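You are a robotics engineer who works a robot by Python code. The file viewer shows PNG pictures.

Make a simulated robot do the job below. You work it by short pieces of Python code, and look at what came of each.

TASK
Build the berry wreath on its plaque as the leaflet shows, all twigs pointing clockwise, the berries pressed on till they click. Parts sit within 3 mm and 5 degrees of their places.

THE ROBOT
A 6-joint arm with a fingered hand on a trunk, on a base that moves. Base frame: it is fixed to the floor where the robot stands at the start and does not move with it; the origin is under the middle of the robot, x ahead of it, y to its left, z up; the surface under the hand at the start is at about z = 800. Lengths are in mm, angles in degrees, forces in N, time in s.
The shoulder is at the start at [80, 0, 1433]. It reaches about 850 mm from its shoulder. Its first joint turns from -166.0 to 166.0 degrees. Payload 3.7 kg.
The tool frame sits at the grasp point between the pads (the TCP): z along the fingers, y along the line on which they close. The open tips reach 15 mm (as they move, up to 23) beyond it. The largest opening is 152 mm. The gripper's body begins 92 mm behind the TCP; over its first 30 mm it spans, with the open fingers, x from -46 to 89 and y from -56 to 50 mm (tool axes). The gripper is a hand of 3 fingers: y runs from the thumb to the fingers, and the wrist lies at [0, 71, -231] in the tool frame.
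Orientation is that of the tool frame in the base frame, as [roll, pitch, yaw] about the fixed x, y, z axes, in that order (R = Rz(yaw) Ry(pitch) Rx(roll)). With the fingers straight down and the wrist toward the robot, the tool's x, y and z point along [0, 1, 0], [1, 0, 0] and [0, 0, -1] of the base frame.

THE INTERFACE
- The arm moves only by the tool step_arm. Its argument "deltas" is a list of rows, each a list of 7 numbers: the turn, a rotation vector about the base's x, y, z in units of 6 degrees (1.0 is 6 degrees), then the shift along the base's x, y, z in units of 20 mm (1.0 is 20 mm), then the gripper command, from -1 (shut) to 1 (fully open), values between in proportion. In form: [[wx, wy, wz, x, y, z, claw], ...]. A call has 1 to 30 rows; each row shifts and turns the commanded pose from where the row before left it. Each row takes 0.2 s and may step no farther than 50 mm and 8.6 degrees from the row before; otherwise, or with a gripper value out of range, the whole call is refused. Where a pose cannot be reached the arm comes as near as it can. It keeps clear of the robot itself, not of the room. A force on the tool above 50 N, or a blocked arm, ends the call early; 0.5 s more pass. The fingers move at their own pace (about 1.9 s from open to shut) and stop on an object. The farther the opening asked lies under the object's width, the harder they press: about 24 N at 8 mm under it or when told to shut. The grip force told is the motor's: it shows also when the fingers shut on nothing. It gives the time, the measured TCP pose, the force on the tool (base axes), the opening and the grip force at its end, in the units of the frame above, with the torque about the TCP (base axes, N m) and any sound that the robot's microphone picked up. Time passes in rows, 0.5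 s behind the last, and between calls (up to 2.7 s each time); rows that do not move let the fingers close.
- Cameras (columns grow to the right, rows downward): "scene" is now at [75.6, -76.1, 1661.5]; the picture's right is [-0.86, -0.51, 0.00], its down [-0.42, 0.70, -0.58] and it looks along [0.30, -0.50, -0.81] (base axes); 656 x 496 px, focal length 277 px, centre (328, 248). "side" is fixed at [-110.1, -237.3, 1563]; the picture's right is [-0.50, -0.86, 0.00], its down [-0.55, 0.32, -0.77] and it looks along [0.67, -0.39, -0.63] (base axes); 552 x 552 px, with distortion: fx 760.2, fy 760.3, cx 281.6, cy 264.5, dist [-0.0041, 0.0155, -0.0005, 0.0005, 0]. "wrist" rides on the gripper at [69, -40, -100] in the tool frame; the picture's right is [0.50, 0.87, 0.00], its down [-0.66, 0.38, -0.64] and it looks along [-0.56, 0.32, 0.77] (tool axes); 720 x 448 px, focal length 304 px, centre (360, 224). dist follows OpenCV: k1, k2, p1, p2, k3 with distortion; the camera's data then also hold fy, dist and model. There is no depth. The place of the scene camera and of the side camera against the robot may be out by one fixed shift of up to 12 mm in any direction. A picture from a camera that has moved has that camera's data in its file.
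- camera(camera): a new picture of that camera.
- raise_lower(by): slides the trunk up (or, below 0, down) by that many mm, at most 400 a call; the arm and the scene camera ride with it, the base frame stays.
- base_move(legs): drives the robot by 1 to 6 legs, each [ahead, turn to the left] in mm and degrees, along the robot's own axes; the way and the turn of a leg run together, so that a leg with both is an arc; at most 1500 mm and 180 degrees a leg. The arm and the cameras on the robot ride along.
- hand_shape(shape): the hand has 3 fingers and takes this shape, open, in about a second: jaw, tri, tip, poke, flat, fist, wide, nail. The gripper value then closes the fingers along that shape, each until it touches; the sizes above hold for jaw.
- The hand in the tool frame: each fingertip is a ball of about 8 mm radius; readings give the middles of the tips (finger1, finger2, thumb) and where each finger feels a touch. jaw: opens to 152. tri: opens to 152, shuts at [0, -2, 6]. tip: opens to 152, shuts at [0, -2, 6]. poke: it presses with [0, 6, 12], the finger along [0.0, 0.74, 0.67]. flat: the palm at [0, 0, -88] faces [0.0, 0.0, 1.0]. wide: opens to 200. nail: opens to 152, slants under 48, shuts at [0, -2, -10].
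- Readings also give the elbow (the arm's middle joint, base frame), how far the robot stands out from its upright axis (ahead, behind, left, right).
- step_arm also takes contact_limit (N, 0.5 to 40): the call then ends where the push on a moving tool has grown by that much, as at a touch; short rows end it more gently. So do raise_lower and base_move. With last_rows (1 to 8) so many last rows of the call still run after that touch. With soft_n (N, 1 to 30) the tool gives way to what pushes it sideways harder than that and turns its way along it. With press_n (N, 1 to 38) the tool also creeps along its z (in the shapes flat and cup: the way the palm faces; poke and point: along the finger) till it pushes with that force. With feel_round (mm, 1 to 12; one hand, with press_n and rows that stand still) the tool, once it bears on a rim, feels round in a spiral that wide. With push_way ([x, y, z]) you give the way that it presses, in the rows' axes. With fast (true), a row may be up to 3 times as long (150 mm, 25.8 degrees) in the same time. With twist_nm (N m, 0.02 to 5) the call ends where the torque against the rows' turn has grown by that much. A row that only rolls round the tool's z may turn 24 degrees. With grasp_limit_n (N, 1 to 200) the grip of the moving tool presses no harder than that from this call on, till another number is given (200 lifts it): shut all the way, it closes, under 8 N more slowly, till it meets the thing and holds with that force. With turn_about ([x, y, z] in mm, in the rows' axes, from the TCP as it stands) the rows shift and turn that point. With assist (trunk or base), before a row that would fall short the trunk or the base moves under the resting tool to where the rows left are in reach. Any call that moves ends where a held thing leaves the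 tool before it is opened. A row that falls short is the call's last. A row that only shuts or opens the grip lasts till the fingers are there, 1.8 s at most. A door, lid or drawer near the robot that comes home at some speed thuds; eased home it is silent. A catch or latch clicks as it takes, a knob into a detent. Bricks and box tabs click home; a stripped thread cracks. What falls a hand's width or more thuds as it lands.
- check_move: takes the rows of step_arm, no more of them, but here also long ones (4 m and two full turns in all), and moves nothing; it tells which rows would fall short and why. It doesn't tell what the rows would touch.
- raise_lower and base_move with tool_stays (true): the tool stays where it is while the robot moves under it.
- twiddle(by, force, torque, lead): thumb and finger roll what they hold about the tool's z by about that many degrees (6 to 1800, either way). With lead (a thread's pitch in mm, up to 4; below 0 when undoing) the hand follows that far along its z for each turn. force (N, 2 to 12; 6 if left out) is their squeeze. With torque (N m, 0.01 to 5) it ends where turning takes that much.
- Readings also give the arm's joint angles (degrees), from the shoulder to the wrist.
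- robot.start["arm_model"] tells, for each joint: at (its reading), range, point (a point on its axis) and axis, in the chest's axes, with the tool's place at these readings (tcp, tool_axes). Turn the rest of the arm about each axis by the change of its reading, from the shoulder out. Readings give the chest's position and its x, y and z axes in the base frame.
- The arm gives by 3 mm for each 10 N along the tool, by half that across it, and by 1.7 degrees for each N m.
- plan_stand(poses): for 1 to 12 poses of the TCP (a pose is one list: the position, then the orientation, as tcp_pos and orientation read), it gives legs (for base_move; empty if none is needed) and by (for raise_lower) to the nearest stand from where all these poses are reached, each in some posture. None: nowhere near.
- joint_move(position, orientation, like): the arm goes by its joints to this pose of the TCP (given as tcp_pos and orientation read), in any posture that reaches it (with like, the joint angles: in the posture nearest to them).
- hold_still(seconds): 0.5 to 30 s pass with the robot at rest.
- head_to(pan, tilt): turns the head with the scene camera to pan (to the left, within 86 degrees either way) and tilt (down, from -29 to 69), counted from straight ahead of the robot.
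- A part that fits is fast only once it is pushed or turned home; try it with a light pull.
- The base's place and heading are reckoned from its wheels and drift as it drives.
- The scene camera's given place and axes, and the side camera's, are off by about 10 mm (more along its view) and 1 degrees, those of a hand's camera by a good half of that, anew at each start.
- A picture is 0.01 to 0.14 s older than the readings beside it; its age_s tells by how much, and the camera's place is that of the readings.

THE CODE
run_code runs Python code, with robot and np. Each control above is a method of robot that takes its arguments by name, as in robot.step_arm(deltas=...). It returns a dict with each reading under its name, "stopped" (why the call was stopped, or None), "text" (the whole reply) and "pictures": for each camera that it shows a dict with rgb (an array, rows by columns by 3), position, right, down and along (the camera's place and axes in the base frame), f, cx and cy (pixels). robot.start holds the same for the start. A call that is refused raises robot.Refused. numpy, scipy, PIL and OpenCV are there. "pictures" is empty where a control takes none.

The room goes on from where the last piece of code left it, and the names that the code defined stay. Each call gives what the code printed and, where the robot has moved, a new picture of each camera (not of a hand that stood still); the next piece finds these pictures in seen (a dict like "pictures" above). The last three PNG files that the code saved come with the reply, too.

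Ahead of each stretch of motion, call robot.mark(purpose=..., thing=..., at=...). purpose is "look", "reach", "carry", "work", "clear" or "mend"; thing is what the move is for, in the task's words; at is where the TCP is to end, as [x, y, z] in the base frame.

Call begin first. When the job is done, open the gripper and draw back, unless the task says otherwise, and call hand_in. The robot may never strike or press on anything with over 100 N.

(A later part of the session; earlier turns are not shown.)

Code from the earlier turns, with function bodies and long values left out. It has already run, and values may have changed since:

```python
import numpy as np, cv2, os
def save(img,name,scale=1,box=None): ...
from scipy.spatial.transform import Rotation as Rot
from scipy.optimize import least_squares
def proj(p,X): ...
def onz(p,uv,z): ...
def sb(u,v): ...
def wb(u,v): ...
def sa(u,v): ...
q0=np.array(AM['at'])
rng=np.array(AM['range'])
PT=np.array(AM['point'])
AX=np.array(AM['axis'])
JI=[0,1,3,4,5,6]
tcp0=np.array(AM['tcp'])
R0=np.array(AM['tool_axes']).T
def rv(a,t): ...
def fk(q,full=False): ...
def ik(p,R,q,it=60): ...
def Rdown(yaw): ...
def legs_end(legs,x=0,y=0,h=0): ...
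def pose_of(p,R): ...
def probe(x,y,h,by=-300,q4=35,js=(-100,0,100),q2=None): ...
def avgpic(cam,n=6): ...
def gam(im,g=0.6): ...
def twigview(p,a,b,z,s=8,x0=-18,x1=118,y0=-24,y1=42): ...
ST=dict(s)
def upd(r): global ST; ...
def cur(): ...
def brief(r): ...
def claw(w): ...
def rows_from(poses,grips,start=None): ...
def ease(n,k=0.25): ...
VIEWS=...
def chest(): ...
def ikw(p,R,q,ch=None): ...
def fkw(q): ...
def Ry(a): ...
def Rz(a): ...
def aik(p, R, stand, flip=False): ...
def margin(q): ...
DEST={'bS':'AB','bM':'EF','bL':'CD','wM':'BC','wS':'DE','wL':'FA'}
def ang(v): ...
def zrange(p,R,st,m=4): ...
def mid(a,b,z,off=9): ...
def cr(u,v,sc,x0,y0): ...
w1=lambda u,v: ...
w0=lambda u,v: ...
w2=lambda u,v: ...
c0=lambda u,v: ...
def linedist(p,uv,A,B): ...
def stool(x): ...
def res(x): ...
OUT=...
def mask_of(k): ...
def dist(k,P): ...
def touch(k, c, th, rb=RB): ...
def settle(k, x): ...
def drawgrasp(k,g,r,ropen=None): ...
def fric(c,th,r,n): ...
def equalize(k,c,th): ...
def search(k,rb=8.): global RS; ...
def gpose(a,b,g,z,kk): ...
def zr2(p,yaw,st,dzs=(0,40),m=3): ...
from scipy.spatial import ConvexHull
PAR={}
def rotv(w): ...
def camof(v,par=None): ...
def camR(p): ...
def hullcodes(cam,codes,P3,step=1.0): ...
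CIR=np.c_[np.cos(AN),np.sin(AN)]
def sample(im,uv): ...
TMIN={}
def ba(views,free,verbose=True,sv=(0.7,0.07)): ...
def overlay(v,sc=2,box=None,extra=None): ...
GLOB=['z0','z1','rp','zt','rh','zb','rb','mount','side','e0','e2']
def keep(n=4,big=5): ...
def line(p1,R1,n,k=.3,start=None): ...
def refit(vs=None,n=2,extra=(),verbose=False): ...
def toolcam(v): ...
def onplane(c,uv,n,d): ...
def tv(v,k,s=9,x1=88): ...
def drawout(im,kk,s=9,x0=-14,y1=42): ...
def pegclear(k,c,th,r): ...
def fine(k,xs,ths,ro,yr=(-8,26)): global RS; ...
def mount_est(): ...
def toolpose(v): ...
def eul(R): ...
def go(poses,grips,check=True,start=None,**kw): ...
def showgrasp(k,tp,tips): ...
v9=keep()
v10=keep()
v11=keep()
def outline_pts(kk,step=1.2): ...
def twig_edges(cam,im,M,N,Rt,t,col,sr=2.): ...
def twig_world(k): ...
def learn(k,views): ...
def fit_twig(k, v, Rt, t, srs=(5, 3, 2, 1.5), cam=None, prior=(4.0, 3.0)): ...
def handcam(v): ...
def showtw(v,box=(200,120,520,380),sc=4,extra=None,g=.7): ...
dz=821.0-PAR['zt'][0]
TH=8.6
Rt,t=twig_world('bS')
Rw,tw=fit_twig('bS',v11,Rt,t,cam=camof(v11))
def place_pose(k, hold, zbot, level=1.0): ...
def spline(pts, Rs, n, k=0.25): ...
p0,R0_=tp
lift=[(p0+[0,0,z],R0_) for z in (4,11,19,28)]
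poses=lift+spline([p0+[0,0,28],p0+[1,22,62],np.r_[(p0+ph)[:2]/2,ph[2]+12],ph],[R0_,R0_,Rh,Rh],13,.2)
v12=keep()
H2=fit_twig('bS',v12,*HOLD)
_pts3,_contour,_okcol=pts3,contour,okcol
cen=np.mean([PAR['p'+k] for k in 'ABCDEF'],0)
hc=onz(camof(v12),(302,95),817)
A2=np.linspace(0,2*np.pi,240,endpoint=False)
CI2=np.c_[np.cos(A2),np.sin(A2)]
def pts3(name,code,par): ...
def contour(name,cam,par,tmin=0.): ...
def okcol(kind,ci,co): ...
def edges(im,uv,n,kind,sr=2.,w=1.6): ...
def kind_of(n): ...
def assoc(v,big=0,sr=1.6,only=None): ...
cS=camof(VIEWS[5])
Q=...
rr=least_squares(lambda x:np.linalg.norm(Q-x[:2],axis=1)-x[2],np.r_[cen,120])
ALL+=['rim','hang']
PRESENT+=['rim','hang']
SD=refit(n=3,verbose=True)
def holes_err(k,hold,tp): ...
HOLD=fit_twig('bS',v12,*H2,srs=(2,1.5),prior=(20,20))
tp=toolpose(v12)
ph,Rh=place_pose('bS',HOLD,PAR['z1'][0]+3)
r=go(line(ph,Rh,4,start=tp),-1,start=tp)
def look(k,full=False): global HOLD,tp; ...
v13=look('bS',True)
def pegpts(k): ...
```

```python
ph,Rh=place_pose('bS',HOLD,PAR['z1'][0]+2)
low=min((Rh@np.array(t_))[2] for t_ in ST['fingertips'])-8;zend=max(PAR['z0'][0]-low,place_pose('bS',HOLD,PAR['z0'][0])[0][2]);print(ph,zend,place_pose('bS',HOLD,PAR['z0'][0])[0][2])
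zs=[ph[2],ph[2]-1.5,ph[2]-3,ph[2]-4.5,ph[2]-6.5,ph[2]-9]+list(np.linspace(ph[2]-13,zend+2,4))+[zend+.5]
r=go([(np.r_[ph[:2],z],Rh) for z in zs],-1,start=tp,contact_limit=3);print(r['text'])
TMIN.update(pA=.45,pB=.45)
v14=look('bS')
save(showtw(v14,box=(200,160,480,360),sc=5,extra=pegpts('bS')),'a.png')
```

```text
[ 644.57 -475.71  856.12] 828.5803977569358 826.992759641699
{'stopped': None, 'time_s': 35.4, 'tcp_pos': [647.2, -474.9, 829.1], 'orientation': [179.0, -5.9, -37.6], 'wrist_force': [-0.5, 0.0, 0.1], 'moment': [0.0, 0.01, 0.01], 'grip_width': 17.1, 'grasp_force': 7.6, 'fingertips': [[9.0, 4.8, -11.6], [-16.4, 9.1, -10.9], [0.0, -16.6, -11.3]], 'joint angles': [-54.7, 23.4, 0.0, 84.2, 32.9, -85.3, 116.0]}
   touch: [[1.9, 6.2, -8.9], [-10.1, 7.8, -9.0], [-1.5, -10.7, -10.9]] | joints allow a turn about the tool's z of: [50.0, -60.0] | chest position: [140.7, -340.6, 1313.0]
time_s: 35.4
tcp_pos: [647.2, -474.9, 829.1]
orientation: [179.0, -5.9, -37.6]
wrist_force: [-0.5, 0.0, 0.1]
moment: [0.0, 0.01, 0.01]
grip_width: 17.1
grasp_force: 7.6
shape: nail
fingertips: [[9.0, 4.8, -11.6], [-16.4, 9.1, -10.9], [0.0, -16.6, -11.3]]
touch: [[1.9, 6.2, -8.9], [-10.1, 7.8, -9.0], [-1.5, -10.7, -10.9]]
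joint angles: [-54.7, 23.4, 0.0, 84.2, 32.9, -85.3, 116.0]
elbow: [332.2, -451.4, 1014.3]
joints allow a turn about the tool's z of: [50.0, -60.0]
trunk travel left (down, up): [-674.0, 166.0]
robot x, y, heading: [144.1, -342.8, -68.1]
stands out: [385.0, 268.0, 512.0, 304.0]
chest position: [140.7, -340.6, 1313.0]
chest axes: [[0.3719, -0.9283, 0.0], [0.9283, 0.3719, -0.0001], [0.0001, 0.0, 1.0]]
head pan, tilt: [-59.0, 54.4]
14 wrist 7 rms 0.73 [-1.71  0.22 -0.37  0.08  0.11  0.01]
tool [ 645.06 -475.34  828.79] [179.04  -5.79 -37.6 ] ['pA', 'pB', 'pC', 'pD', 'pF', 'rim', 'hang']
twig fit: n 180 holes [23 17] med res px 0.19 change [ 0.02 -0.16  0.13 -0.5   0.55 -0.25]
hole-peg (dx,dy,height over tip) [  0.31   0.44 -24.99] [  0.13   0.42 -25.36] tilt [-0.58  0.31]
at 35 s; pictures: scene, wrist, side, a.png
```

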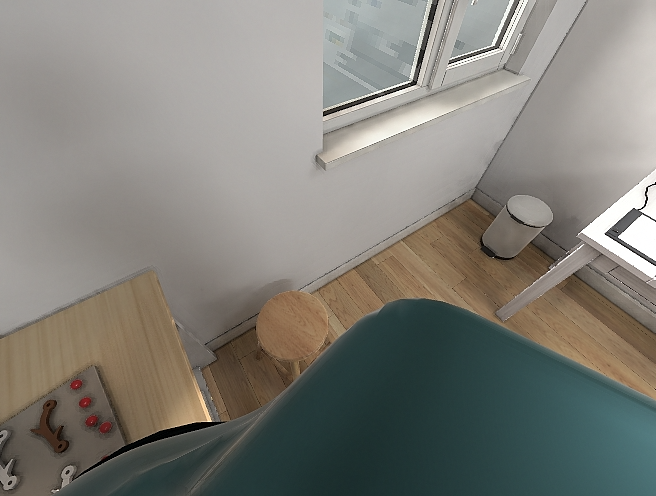

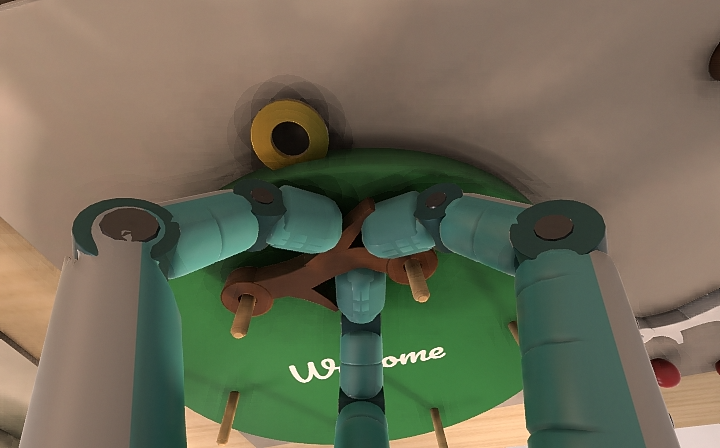

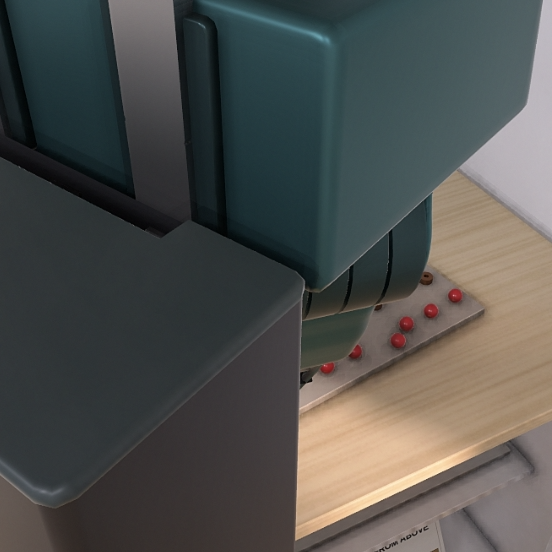

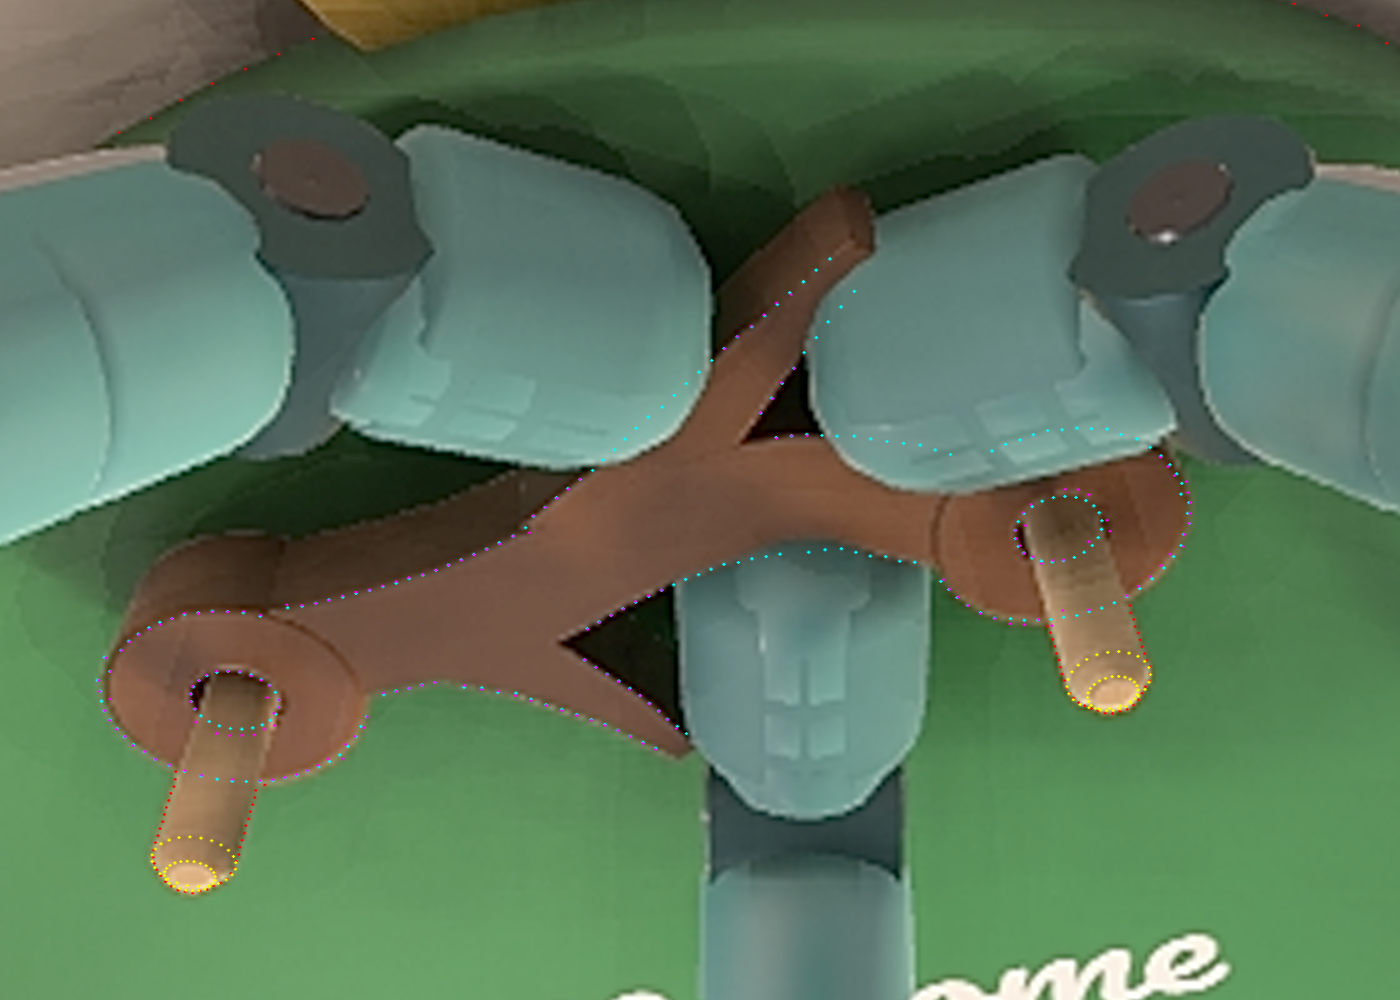

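```python
from scipy.sparse import lil_matrix
def rvv(a,t):
    K=np.array([[0,-a[2],a[1]],[a[2],0,-a[0]],[-a[1],a[0],0]]);return np.eye(3)+np.sin(t)[:,None,None]*K+(1-np.cos(t))[:,None,None]*(K@K)
def stand(dz=0):
    c,A=chest();return (c[0],c[1],ang(A[:,0]),c[2]+dz)
def fkv(Q,st):
    N=len(Q);R=np.tile(np.eye(3),(N,1,1));t=np.zeros((N,3));el=None
    for j,i in enumerate(JI):
        if i==3: el=R@PT[3]+t
        Ri=rvv(AX[i],np.radians(Q[:,j]-q0[i]));t=np.einsum('nij,nj->ni',R,PT[i]-Ri@PT[i])+t;R=R@Ri
    A=Rz(st[2]);c=np.array([st[0],st[1],st[3]]);return (R@tcp0+t)@A.T+c,A@R@R0,el@A.T+c
def qof(p,R,st):
    q,d,el=aik(p,R,st);assert q is not None,('out of reach',p,d)
    q,e=ik(Rz(st[2]).T@(np.array(p)-[st[0],st[1],st[3]]),Rz(st[2]).T@R,q);assert e<1,('limit',q,e);return q[JI]
LO=rng[JI,0]+[3,3,22,3,3.5,3];HI=rng[JI,1]-3
HANDPTS=np.array([[0,-30,-2],[26,15,-2],[-26,15,-2],[0,-75,-50],[65,38,-50],[-65,38,-50],[85,-50,-95.]])
def floor_at(P):
    d=np.linalg.norm(P[...,:2]-PAR['rim'][:2],axis=-1);z=836+33*np.clip((135-d)/30,0,1)
    return z
def plan(head,tail,n,st=None,extra=None,wt=.25):
    st=st or stand();Qh=np.array([qof(p,R,st) for p,R in head]);Qt=np.array([qof(p,R,st) for p,R in tail]);h=len(Qh)
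    pts=HANDPTS if extra is None else np.vstack([HANDPTS,extra])
    X0=Qh[-1]+(Qt[0]-Qh[-1])*np.linspace(0,1,n+2)[1:-1,None]
    def full(x): return np.vstack([Qh,x.reshape(n,6),Qt])
    def res(x):
        Q=full(x);P,R,el=fkv(Q,st);i=np.arange(h,h+n);W=P[i,None]+np.einsum('nij,kj->nki',R[i],pts)
        i2=np.arange(h-1,h+n+1);i2=i2[(i2>0)&(i2<len(Q)-1)];i1=np.arange(h,h+n+1)
        tl=np.degrees(R[i,:2,2])
        return np.concatenate([((P[i2+1]-2*P[i2]+P[i2-1])*1.0).ravel(),((Q[i2+1]-2*Q[i2]+Q[i2-1])*1.6).ravel(),((P[i1]-P[i1-1])*.5).ravel(),((Q[i1]-Q[i1-1])*.8).ravel(),
          (tl*wt).ravel(),(np.clip(LO-Q[i],0,None)*8+np.clip(Q[i]-HI,0,None)*8).ravel(),(np.clip(floor_at(W)-W[...,2],0,None)*3).ravel(),(np.clip(W[...,1]+285,0,None)*2).ravel(),(np.clip(W[...,0]-830,0,None)*2).ravel(),np.clip(935-el[i,2],0,None)*2])
    s_=least_squares(res,X0.ravel(),max_nfev=40);Q=full(s_.x);P,R,el=fkv(Q,st)
    rot=[np.degrees(np.linalg.norm(Rot.from_matrix(R[i+1]@R[i].T).as_rotvec())) for i in range(len(Q)-1)]
    W=P[:,None]+np.einsum('nij,kj->nki',R,pts)
    print('rows',len(Q)-1,'max turn %.1f step %.1f tilt %.1f length %.0f'%(max(rot),np.linalg.norm(np.diff(P,axis=0),axis=1).max(),np.degrees(np.arccos(-R[:,2,2])).max(),np.linalg.norm(np.diff(P,axis=0),axis=1).sum()),'q min',Q.min(0),'max',Q.max(0),'clear %.1f'%(W[...,2]-floor_at(W))[h:h+n].min(),'ymax %.0f xmax %.0f elbow %.0f'%(W[...,1].max(),W[...,0].max(),el[:,2].min()))
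    return [(P[i],R[i]) for i in range(1,len(Q))],max(rot)
def showpath(poses):
    for p,R in poses[::2]+[poses[-1]]: print('   ',p.round(),eul(R).round())
def zr3(p,yaw,st,m=4,dmax=602):
    ok=[(z,aik(p,Rdown(yaw),(*st[:3],z))) for z in range(1000,1481,5)];ok=[(z,a) for z,a in ok if margin(a[0])>=m and a[1]<=dmax and a[2][2]>930]
    return (ok[0][0],ok[-1][0],round(ok[len(ok)//2][1][0][6])) if ok else None
def table(k,g,st):
    for kk in range(3):
        p,yw=gpose(PAR[k+'_a'],PAR[k+'_b'],g,810,kk);zz=829 if k[0]=='b' else 837;p2,yw2=gpose(PAR['p'+DEST[k][0]],PAR['p'+DEST[k][1]],g,zz,kk)
        print(k,g,kk,'pick',round(yw),zr3(p,yw,st),zr3(p+[0,0,30],yw,st),'place',round(yw2),zr3(p2,yw2,st),zr3(np.r_[p2[:2],868],yw2,st))
print(fine('M',np.arange(51,58,1.),np.arange(14,34,3),26,(8,24)))
table('bM',(53.5,15.6,24),stand())
```

```text
[[ 53.    16.    23.    18.07   0.6    3.54  14.33  14.73  49.4  -26.41  13.17]
 [ 53.    15.75  26.    18.2    1.     3.52  35.23  15.68 -49.28 -29.44  10.45]
 [ 54.    16.    20.    18.33   1.2    2.91  18.94  13.14  46.85 -23.43  16.12]
 [ 54.    16.    23.    18.13   0.4    4.53  12.98  14.34  49.11 -26.43  13.54]
 [ 54.    16.5   26.    18.13   0.6    4.2   44.25  15.92 -66.59 -29.39   9.89]
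 [ 55.    16.    20.    18.33   0.2    3.9   17.16  12.8   44.1  -23.46  16.64]
 [ 55.    17.    29.    18.87   0.4    4.16  48.09  16.93 -67.19 -32.41   7.38]
 [ 56.    16.    14.    18.87   1.2    1.68  31.76  10.04  45.03 -10.25  22.06]
 [ 56.    16.25  17.    18.47   0.2    3.26  25.96  11.52  42.24 -13.35  19.57]
 [ 56.    16.    20.    18.2    1.     4.89  15.67  12.45  43.4  -23.43  16.34]
 [ 56.    17.75  29.    18.67   1.     5.05  52.84  16.84 -65.89 -32.42  -1.34]
 [ 56.    17.5   32.    19.53   0.6    4.3   60.37  15.89 -59.26 -35.44 -16.04]
 [ 57.    16.25  14.    18.67   0.2    2.66  31.27  10.04  45.03 -10.31  22.59]
 [ 57.    16.    17.    18.4    1.     4.28  25.33  10.99  42.09 -13.38  19.38]]
bM (53.5, 15.6, 24) 0 pick -32 (1000, 1155, 101) (1020, 1185, 102) place 94 (1480, 1480, 0) None
bM (53.5, 15.6, 24) 1 pick 88 None None place -146 (1270, 1480, -112) (1285, 1480, -116)
bM (53.5, 15.6, 24) 2 pick -152 (1100, 1310, -140) (1070, 1340, -142) place -26 (1270, 1480, 112) (1285, 1480, 116)
at 35 s; pictures: none, as the robot has not moved
```

```python
robot.mark(purpose='clear',thing='short brown twig',at=[645,-475,875])
r=upd(robot.step_arm(deltas=[[0,0,0,0,0,0.04,claw(24)],[0,0,0,0,0,0.04,claw(32)],[0,0,0,0,0,0,claw(32)]]));brief(r)
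v15=look(None)
Rw,tw=fit_twig('bS',v15,Rz(ang(PAR['pB']-PAR['pA'])),np.r_[PAR['pA'],PAR['z0'][0]+TH],cam=camof(v15))
gM=(54,16,22)
pg,yw=gpose(PAR['bM_a'],PAR['bM_b'],gM,833,2);p0,R0_=tp;Rg=Rdown(yw)
head=[(p0+[0,0,z],R0_) for z in (0,6,17,32)];tail=[(pg+[0,0,z],Rg) for z in (12,4,0)]
poses,mr=plan(head,tail,24);showpath(poses)
print(robot.check_move(deltas=rows_from(poses,[claw(36)]*len(poses),tp))['text'])
save(showtw(v15,box=(200,160,480,360),sc=5),'a.png')
```

```text
{'stopped': None, 'time_s': 37.0, 'tcp_pos': [645.0, -475.6, 830.0], 'orientation': [179.0, -5.9, -37.6], 'wrist_force': [-0.2, -0.7, 0.3], 'moment': [-0.01, 0.0, 0.03], 'grip_width': 31.2, 'grasp_force': 0.0, 'fingertips': [[20.5, 12.3, -10.8], [-21.3, 12.4, -9.5], [0.0, -24.1, -9.8]], 'joint angles': [-54.6, 23.4, 0.0, 84.6, 33.0, -85.7, 116.1]}
   joints allow a turn about the tool's z of: [50.0, -60.0] | chest position: [140.6, -340.6, 1313.0]
15 wrist 7 rms 0.67 [-0.86 -1.2  -0.26  0.07  0.05  0.04]
tool [ 644.66 -476.02  830.72] [179.06  -5.81 -37.6 ] ['pA', 'pB', 'pC', 'pD', 'pF', 'rim', 'hang']
twig fit: n 231 holes [22 23] med res px 0.19 change [ 0.15  0.31  0.43  0.4  -0.06 -0.39]
code42:35: RuntimeWarning: invalid value encountered in arccos
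  print('rows',len(Q)-1,'max turn %.1f step %.1f tilt %.1f length %.0f'%(max(rot),np.linalg.norm(np.diff(P,axis=0),axis=1).max(),np.degrees(np.arccos(-R[:,2,2])).max(),np.linalg.norm(np.diff(P,axis=0),axis=1).sum()),'q min',Q.min(0),'max',Q.max(0),'clear %.1f'%(W[...,2]-floor_at(W))[h:h+n].min(),'ymax %.0f xmax %.0f elbow %.0f'%(W[...,1].max(),W[...,0].max(),el[:,2].min()))
rows 30 max turn 12.7 step 15.0 tilt nan length 269 q min [ -54.61   23.26   36.71  -30.57 -111.61 -129.89] max [-46.79  49.27  89.79  33.25 -58.1  119.6 ] clear 0.3 ymax -413 xmax 764 elbow 1013
    [ 645. -476.  837.] [179.  -6. -38.]
    [ 645. -476.  863.] [179.  -6. -38.]
    [ 652. -488.  873.] [176.  -7. -28.]
    [ 664. -507.  871.] [171.  -8. -12.]
    [ 677. -529.  865.] [167.  -8.   6.]
    [ 690. -551.  859.] [162.  -8.  25.]
    [ 702. -572.  854.] [158.  -6.  45.]
    [ 706. -590.  852.] [156.  -2.  67.]
    [ 705. -605.  852.] [157.   2.  90.]
    [ 704. -619.  852.] [159.   6. 114.]
    [ 702. -633.  854.] [164.   8. 139.]
    [ 702. -647.  855.] [170.   8. 164.]
    [ 703. -661.  854.] [ 175.    5. -174.]
    [ 704. -672.  850.] [ 179.    1. -158.]
    [ 705. -675.  837.] [-180.   -0. -154.]
    [ 705. -675.  833.] [-180.   -0. -154.]
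every row is in reach
fingertips at the last pose, as now bent (base frame): [[682.0, -673.0, 843.0], [720.0, -655.0, 843.0], [717.0, -696.0, 843.0]]
at 37 s; pictures: scene, wrist, side, a.png
```

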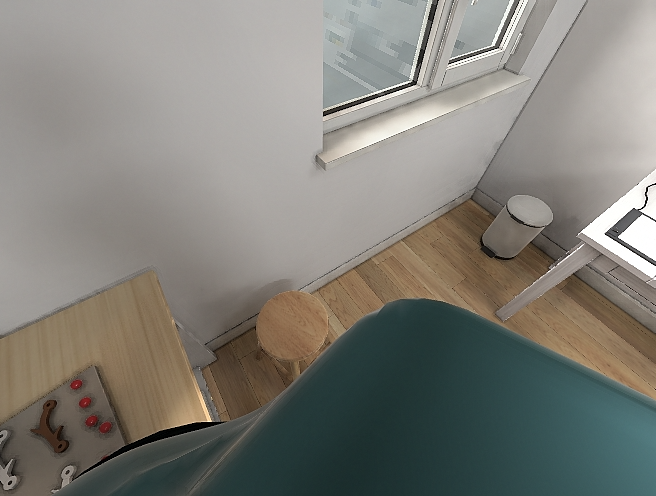

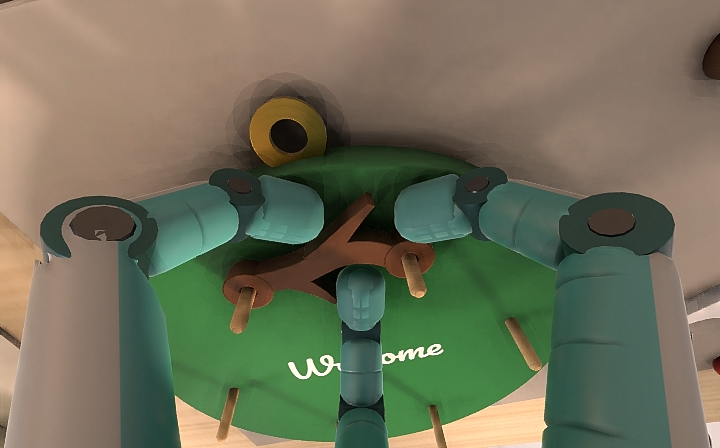

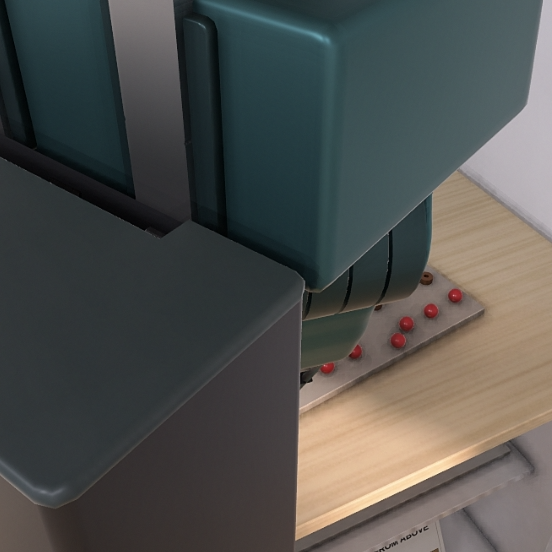

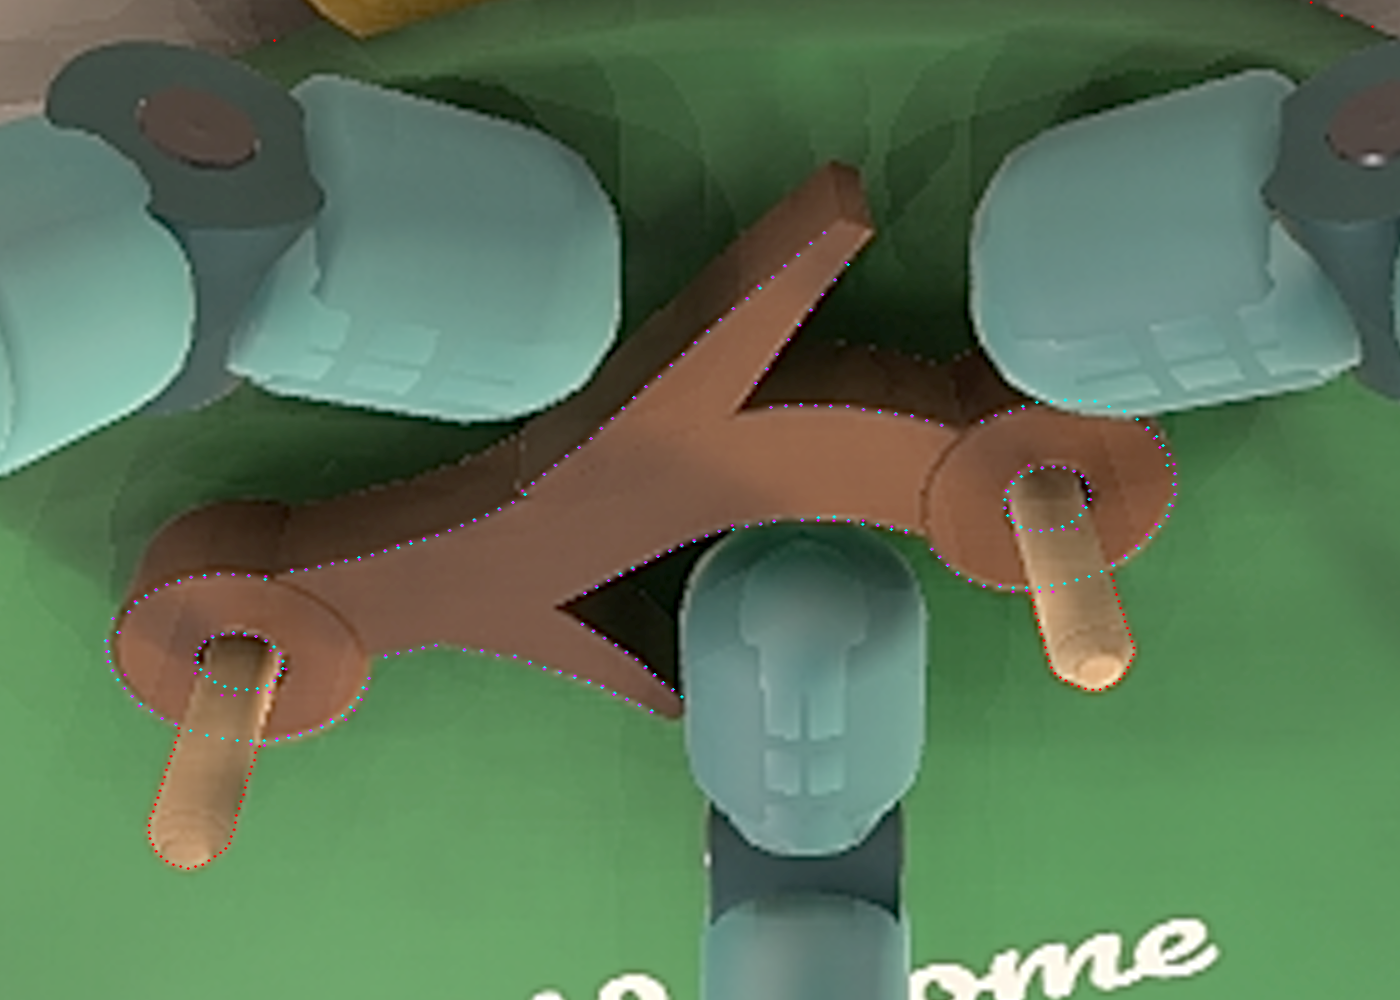

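```python
TH=9.0
def floor_at(P):
    d=np.linalg.norm(P[...,:2]-PAR['rim'][:2],axis=-1);return 843+33*np.clip((135-d)/30,0,1)
head=[(p0+[0,0,z],R0_) for z in (0,7,20,37)]
poses,mr=plan(head,tail,24)
robot.mark(purpose='reach',thing='middle brown twig',at=[float(pg[0]),float(pg[1]),810])
r=go(poses,[claw(32)]*5+[claw(36)]*(len(poses)-5),start=tp,fast=True)
v16=keep();SD=refit();tp=toolpose(v16);print(tp[0],eul(tp[1]),list(v16['obs']),PAR['mount'],gpose(PAR['bM_a'],PAR['bM_b'],gM,833,2))
showgrasp('bM',tp,ST['fingertips'])
save(overlay(v16,2),'a.png')
```

```text
rows 30 max turn 12.4 step 17.0 tilt nan length 287 q min [ -54.63   23.26   36.71  -30.57 -109.21 -129.89] max [-46.47  49.27  90.56  33.02 -58.1  120.12] clear -0.1 ymax -413 xmax 771 elbow 1013
{'stopped': None, 'time_s': 43.3, 'tcp_pos': [706.7, -673.0, 833.7], 'orientation': [179.7, 0.1, -153.7], 'wrist_force': [0.4, 1.0, 0.3], 'moment': [0.03, 0.01, 0.02], 'grip_width': 34.4, 'grasp_force': 0.1, 'fingertips': [[22.0, 13.1, -10.0], [-23.2, 13.1, -10.1], [0.1, -25.9, -9.8]], 'joint angles': [-46.8, 49.9, 0.0, 35.5, -30.6, -57.8, -127.6]}
   joints allow a turn about the tool's z of: [10.0, -30.0] | chest position: [140.8, -340.6, 1313.0]
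[ 705.23 -674.95  833.56] [ 179.77    0.08 -153.75] ['bM_a', 'bM_b', 'rim', 'hang'] [ 0.33 -2.84  4.23  0.24 -0.06  0.33] (array([ 704.65, -674.54,  833.  ]), np.float64(-153.8361105926902))
tips in twig frame [[50.6, -8.8], [33.6, 33.1], [78.5, 26.2]] clear [5.36 7.93 5.88]
at 43 s; pictures: scene, wrist, side, a.png
```

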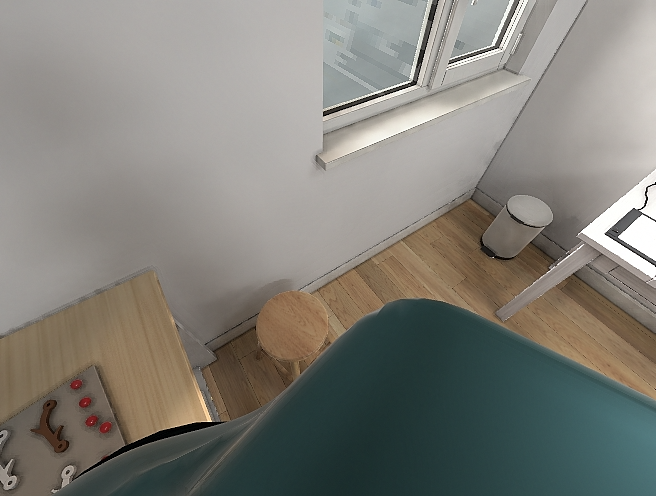

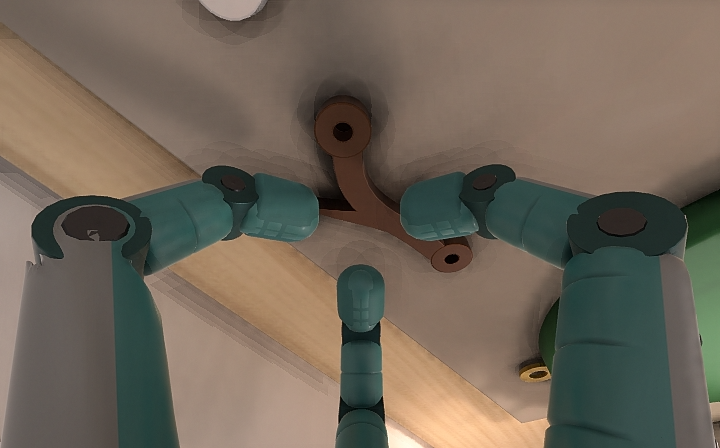

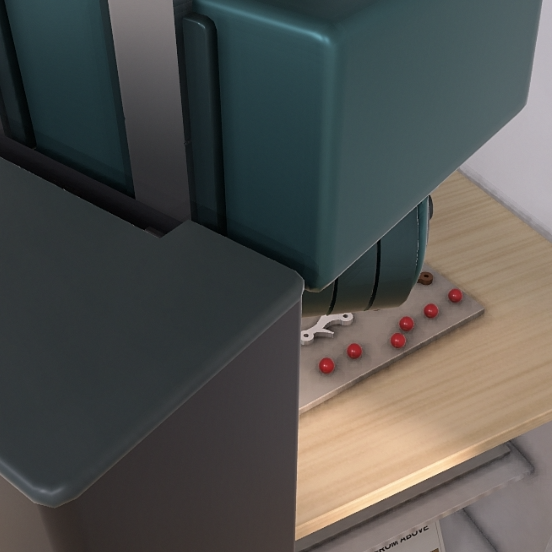

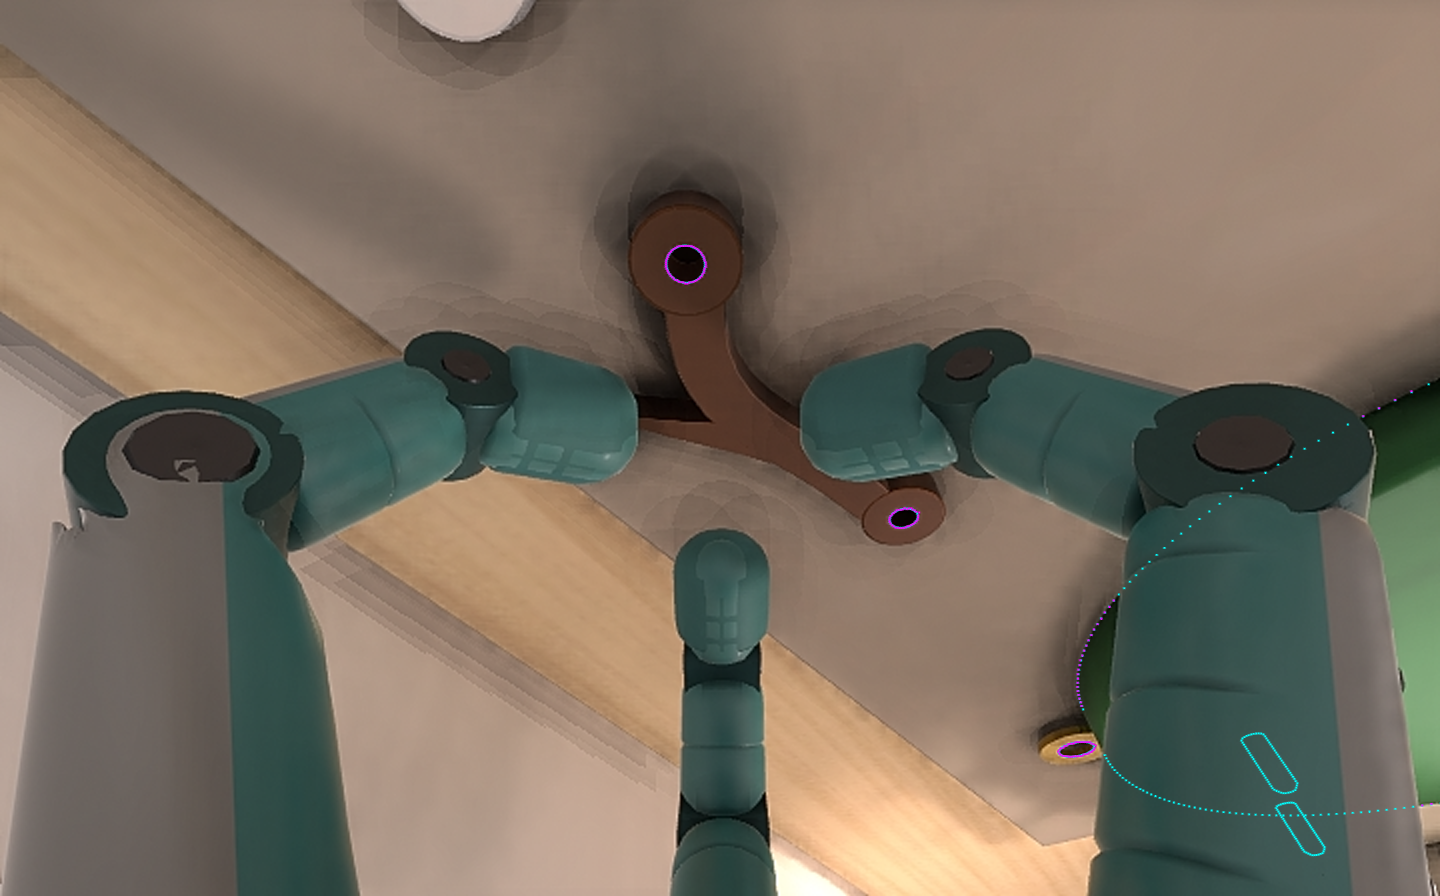

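```python
def descend(k,g,kk,w,z0=828):
    global tp
    pg,yw=gpose(PAR[k+'_a'],PAR[k+'_b'],g,z0,kk);Rg=Rdown(yw)
    r=go([(np.r_[pg[:2],z],Rg) for z in (z0,823,818.5,815,812.5,811)],claw(w),start=tp,contact_limit=3)
    v=look(None);showgrasp(k,tp,ST['fingertips']);return v
def pinch(k,w,f=7):
    global PRESENT,HOLD,tp
    r=upd(robot.step_arm(deltas=[[0,0,0,0,0,0,claw(w)]]*2+[[0,0,0,0,0,0,-1]]*3,press_n=3,grasp_limit_n=f));brief(r)
    PRESENT=[n for n in PRESENT if not n.startswith(k)]
    v=look(None);Rw,tw=fit_twig(k,v,*twig_world(k),cam=camof(v),srs=(7,5,3,2,1.5));HOLD=(tp[1].T@Rw,tp[1].T@(tw-tp[0]));return v
v17=descend('bM',gM,2,36)
print(learn('bM',[v16,v17]))
if not ST['stopped'] or tp[0][2]<813:
    v18=pinch('bM',36)
    save(showtw(v18,box=(220,90,520,350),sc=4),'a.png')
```

```text
{'stopped': None, 'time_s': 44.9, 'tcp_pos': [705.6, -674.2, 810.9], 'orientation': [-179.8, -0.1, -153.6], 'wrist_force': [-0.3, 0.0, 0.9], 'moment': [0.03, 0.02, 0.06], 'grip_width': 34.4, 'grasp_force': 0.1, 'fingertips': [[22.0, 13.1, -10.0], [-23.2, 13.1, -10.1], [0.1, -25.9, -9.8]], 'joint angles': [-47.0, 53.2, 0.0, 23.2, -34.6, -50.1, -121.2]}
   joints allow a turn about the tool's z of: [0.0, -30.0] | chest position: [140.7, -340.6, 1313.0]
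17 wrist 0 rms 0.00 [0. 0. 0. 0. 0. 0.]
tool [ 708.05 -673.08  811.6 ] [-179.87    0.02 -153.71] []
tips in twig frame [[48.9, -5.8], [31.9, 36.0], [76.8, 29.1]] clear [ 3.58 11.31  3.33]
0.8458781362007168
{'stopped': None, 'time_s': 46.9, 'tcp_pos': [706.0, -673.3, 810.1], 'orientation': [-179.9, 0.0, -153.8], 'wrist_force': [0.7, 0.6, 1.9], 'moment': [0.02, -0.01, 0.0], 'grip_width': 19.5, 'grasp_force': 7.0, 'fingertips': [[15.2, 8.5, -11.2], [-14.5, 8.6, -11.0], [-0.1, -17.0, -11.0]], 'joint angles': [-47.0, 54.2, 0.0, 20.7, -35.3, -48.9, -120.0]}
   mean force: [-0.29, 0.83, 2.49] | touch: [[8.6, 7.8, -6.4], [-9.8, 8.9, -4.6], [1.8, -13.4, -7.7]] | joints allow a turn about the tool's z of: [0.0, -30.0] | chest position: [140.4, -340.4, 1312.9]
18 wrist 1 rms 0.40 [-0.13 -0.06 -0.22 -0.02 -0.01  0.01]
tool [ 706.5  -674.4   810.12] [-179.77    0.02 -153.66] ['rim']
twig fit: n 184 holes [24 24] med res px 0.22 change [ 0.48  1.5   1.43 -1.65 -1.08 -3.  ]
at 47 s; pictures: scene, wrist, side, a.png
```

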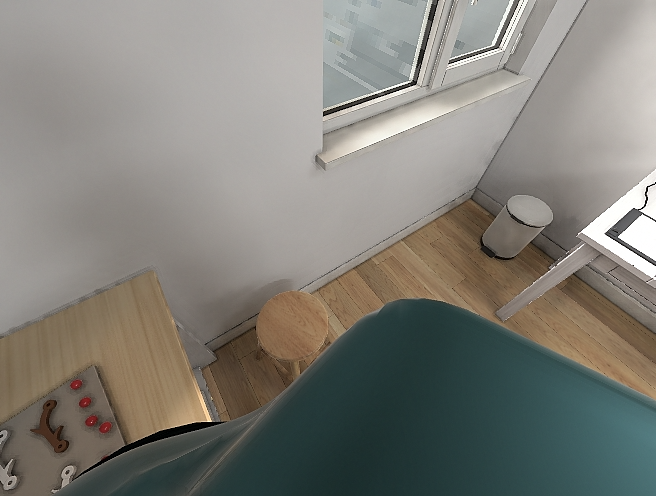

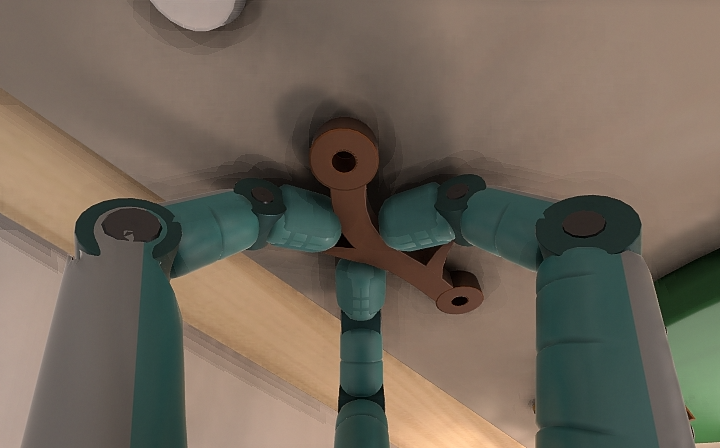

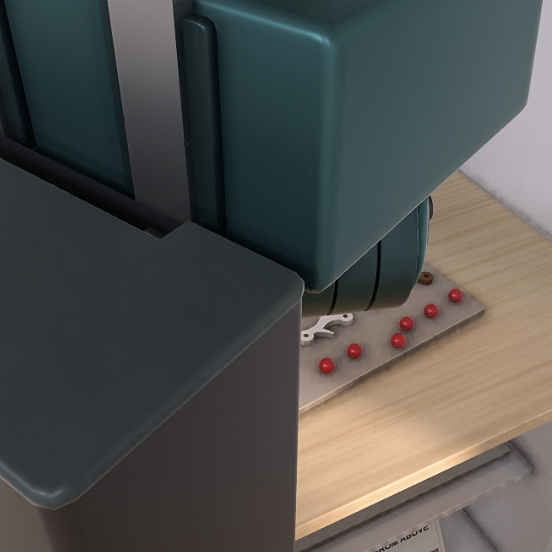

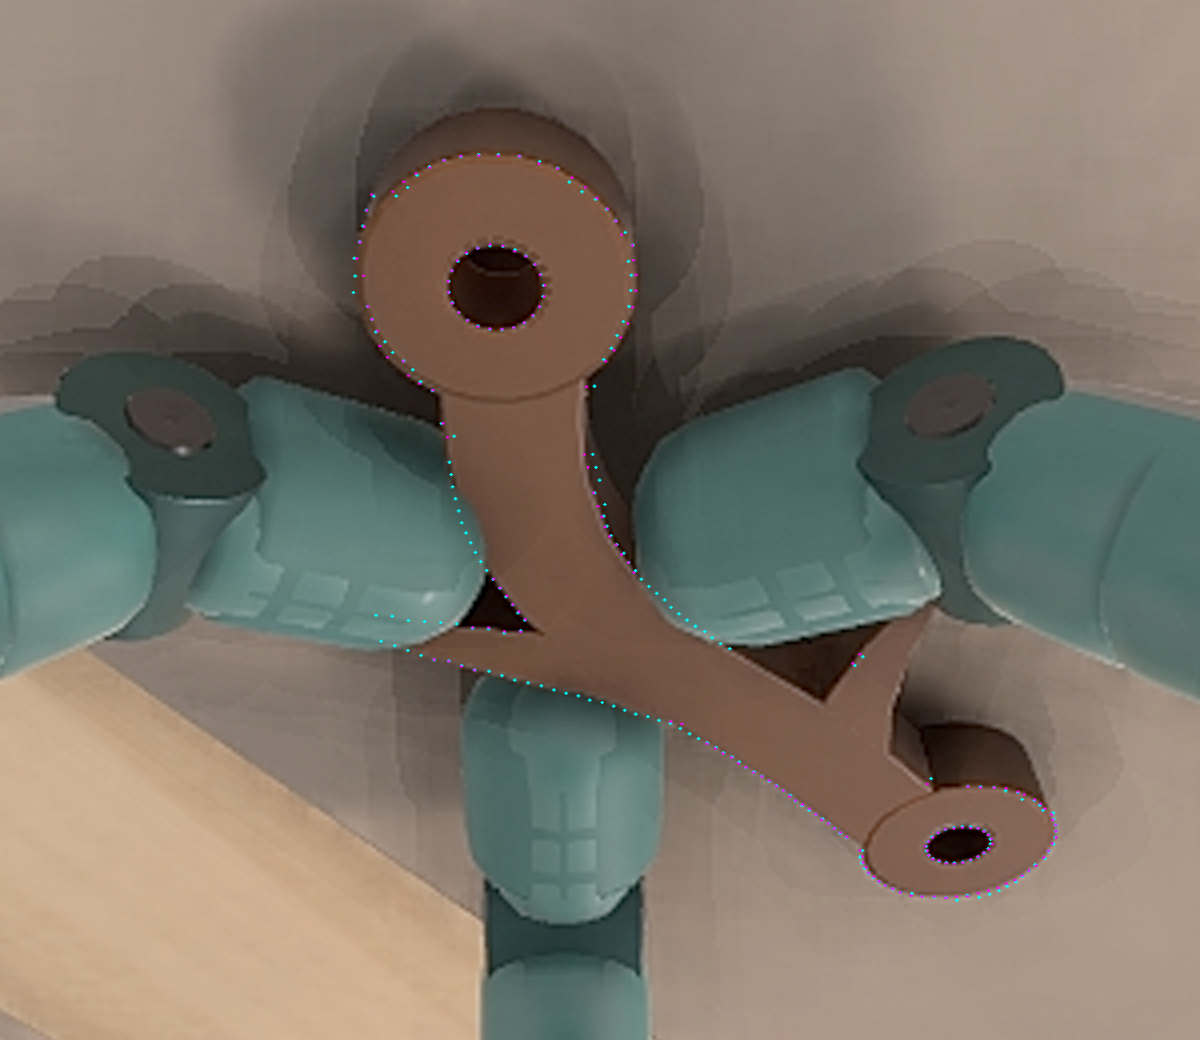

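```python
def coarse(v,rg=4):
    cam=camof(v);im=v['imf'];F=[]
    for name in v['names']:
        c=contour(name,cam,PAR,v['tmin'].get(name,0.))
        if c is None: continue
        m=c[1].mean(0)
        if -10<m[0]<730 and -10<m[1]<458: F.append((kind_of(name),pts3(name,c[0],PAR)[::2],c[2][::2]))
    def score(d):
        q=dict(cam);q['position']=cam['position']+d;s_=0
        for kind,P3,n in F:
            uv=proj(q,P3);ci=sample(im,uv-1.3*n);co=sample(im,uv+1.3*n);s_+=(okcol(kind,ci,co)*np.minimum(np.abs(ci-co).sum(1),90)).sum()
        return s_*np.exp(-(d@d)/150)
    best=np.zeros(3)
    for stp,k in ((1.,rg),(.4,2)):
        g=np.arange(-k,k+1)*stp;G=[best+np.array([a,b,c]) for a in g for b in g for c in g[1:-1]];best=G[int(np.argmax([score(d) for d in G]))]
    PAR['v%d'%v['id']][:3]+=best;return best
def register(v):
    d=coarse(v);assoc(v,sr=2.2);ba([v],['v%d'%v['id']],False,sv=(1.,.08));assoc(v);ba([v],['v%d'%v['id']],True,sv=(1.,.08))
def look(k,full=False):
    global HOLD,tp
    v=keep(big=0);register(v)
    if full: refit()
    tp=toolpose(v);print('tool',tp[0],eul(tp[1]),list(v['obs']))
    if k: HOLD=fit_twig(k,v,*HOLD,prior=(8,5),srs=(8,5,3,2,1.5));holes_err(k,HOLD,tp)
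    return v
register(v17);register(v18);SD=refit();print(toolpose(v17)[0],list(v17['obs']))
print(learn('bM',[v16,v17,v9,v10]))
fit_twig('bM',v17,*twig_world('bM'),cam=camof(v17))
tp=toolpose(v18);Rw,tw=fit_twig('bM',v18,*twig_world('bM'),cam=camof(v18),srs=(7,5,3,2,1.5));HOLD=(tp[1].T@Rw,tp[1].T@(tw-tp[0]));print(tp[0],HOLD[1],eul(HOLD[0]))
save(showtw(v18,box=(220,90,520,350),sc=4),'a.png')
def twigpts(k,hold): 
    L=OUT[k[1]][0];return np.array([hold[1]+hold[0]@np.array(p) for p in ((-10,0,-TH),(L+10,0,-TH),(.72*L+3,35,-TH),(35,-16,-TH),(L/2,8,-TH))])
ph,Rh=place_pose('bM',HOLD,PAR['z1'][0]+13,level=0);print(ph,eul(Rh))
p0,R0_=tp
head=[(p0+[0,0,z],R0_) for z in (0,5,14,26)];tail=[(ph+[0,0,z],Rh) for z in (9,3,0)]
poses,mr=plan(head,tail,24,extra=twigpts('bM',HOLD));showpath(poses)
print(robot.check_move(deltas=rows_from(poses,[-1]*len(poses),tp))['text'])
```

```text
17 wrist 2 rms 0.26 [-2.66 -1.4  -0.84  0.    0.03  0.02]
18 wrist 1 rms 0.40 [-0.29 -0.11 -0.23 -0.01 -0.01  0.01]
[ 706.3  -673.81  810.79] ['bM_a', 'bM_b']
0.9605734767025089
twig fit: n 266 holes [24 24] med res px 0.15 change [-0.03  0.01 -0.04 -0.07 -0.08 -0.05]
twig fit: n 215 holes [24 24] med res px 0.19 change [ 0.66  0.86  1.06 -1.   -0.62 -2.81]
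[ 706.7  -674.37  810.23] [ -6.89  55.1  -11.7 ] [178.9    0.45 -65.06]
[ 500.44 -389.24  867.12] [180.     0.   -24.86]
rows 30 max turn 13.9 step 27.1 tilt nan length 431 q min [ -60.79    5.61   20.86  -35.3  -111.68 -127.75] max [-46.31  54.21 120.54  40.16 -48.93 126.78] clear -0.3 ymax -321 xmax 767 elbow 977
    [ 707. -674.  815.] [-180.    0. -154.]
    [ 707. -674.  836.] [-180.    0. -154.]
    [ 707. -664.  850.] [ 177.    5. -166.]
    [ 708. -649.  858.] [171.  11. 173.]
    [ 710. -632.  862.] [161.  13. 147.]
    [ 713. -614.  866.] [151.   9. 119.]
    [ 715. -596.  871.] [145.   2.  93.]
    [ 712. -575.  875.] [144.  -8.  69.]
    [ 696. -548.  878.] [149. -17.  46.]
    [ 667. -517.  881.] [159. -20.  25.]
    [ 629. -484.  882.] [168. -17.   7.]
    [ 587. -451.  882.] [174. -12.  -6.]
    [ 544. -420.  881.] [177.  -6. -15.]
    [ 510. -396.  879.] [180.  -1. -23.]
    [ 500. -389.  870.] [-180.   -0.  -25.]
    [ 500. -389.  867.] [-180.   -0.  -25.]
every row is in reach
fingertips at the last pose, as now bent (base frame): [[509.0, -404.0, 877.0], [482.0, -391.0, 877.0], [506.0, -374.0, 877.0]]
at 47 s; pictures: scene, wrist, side, a.png
```

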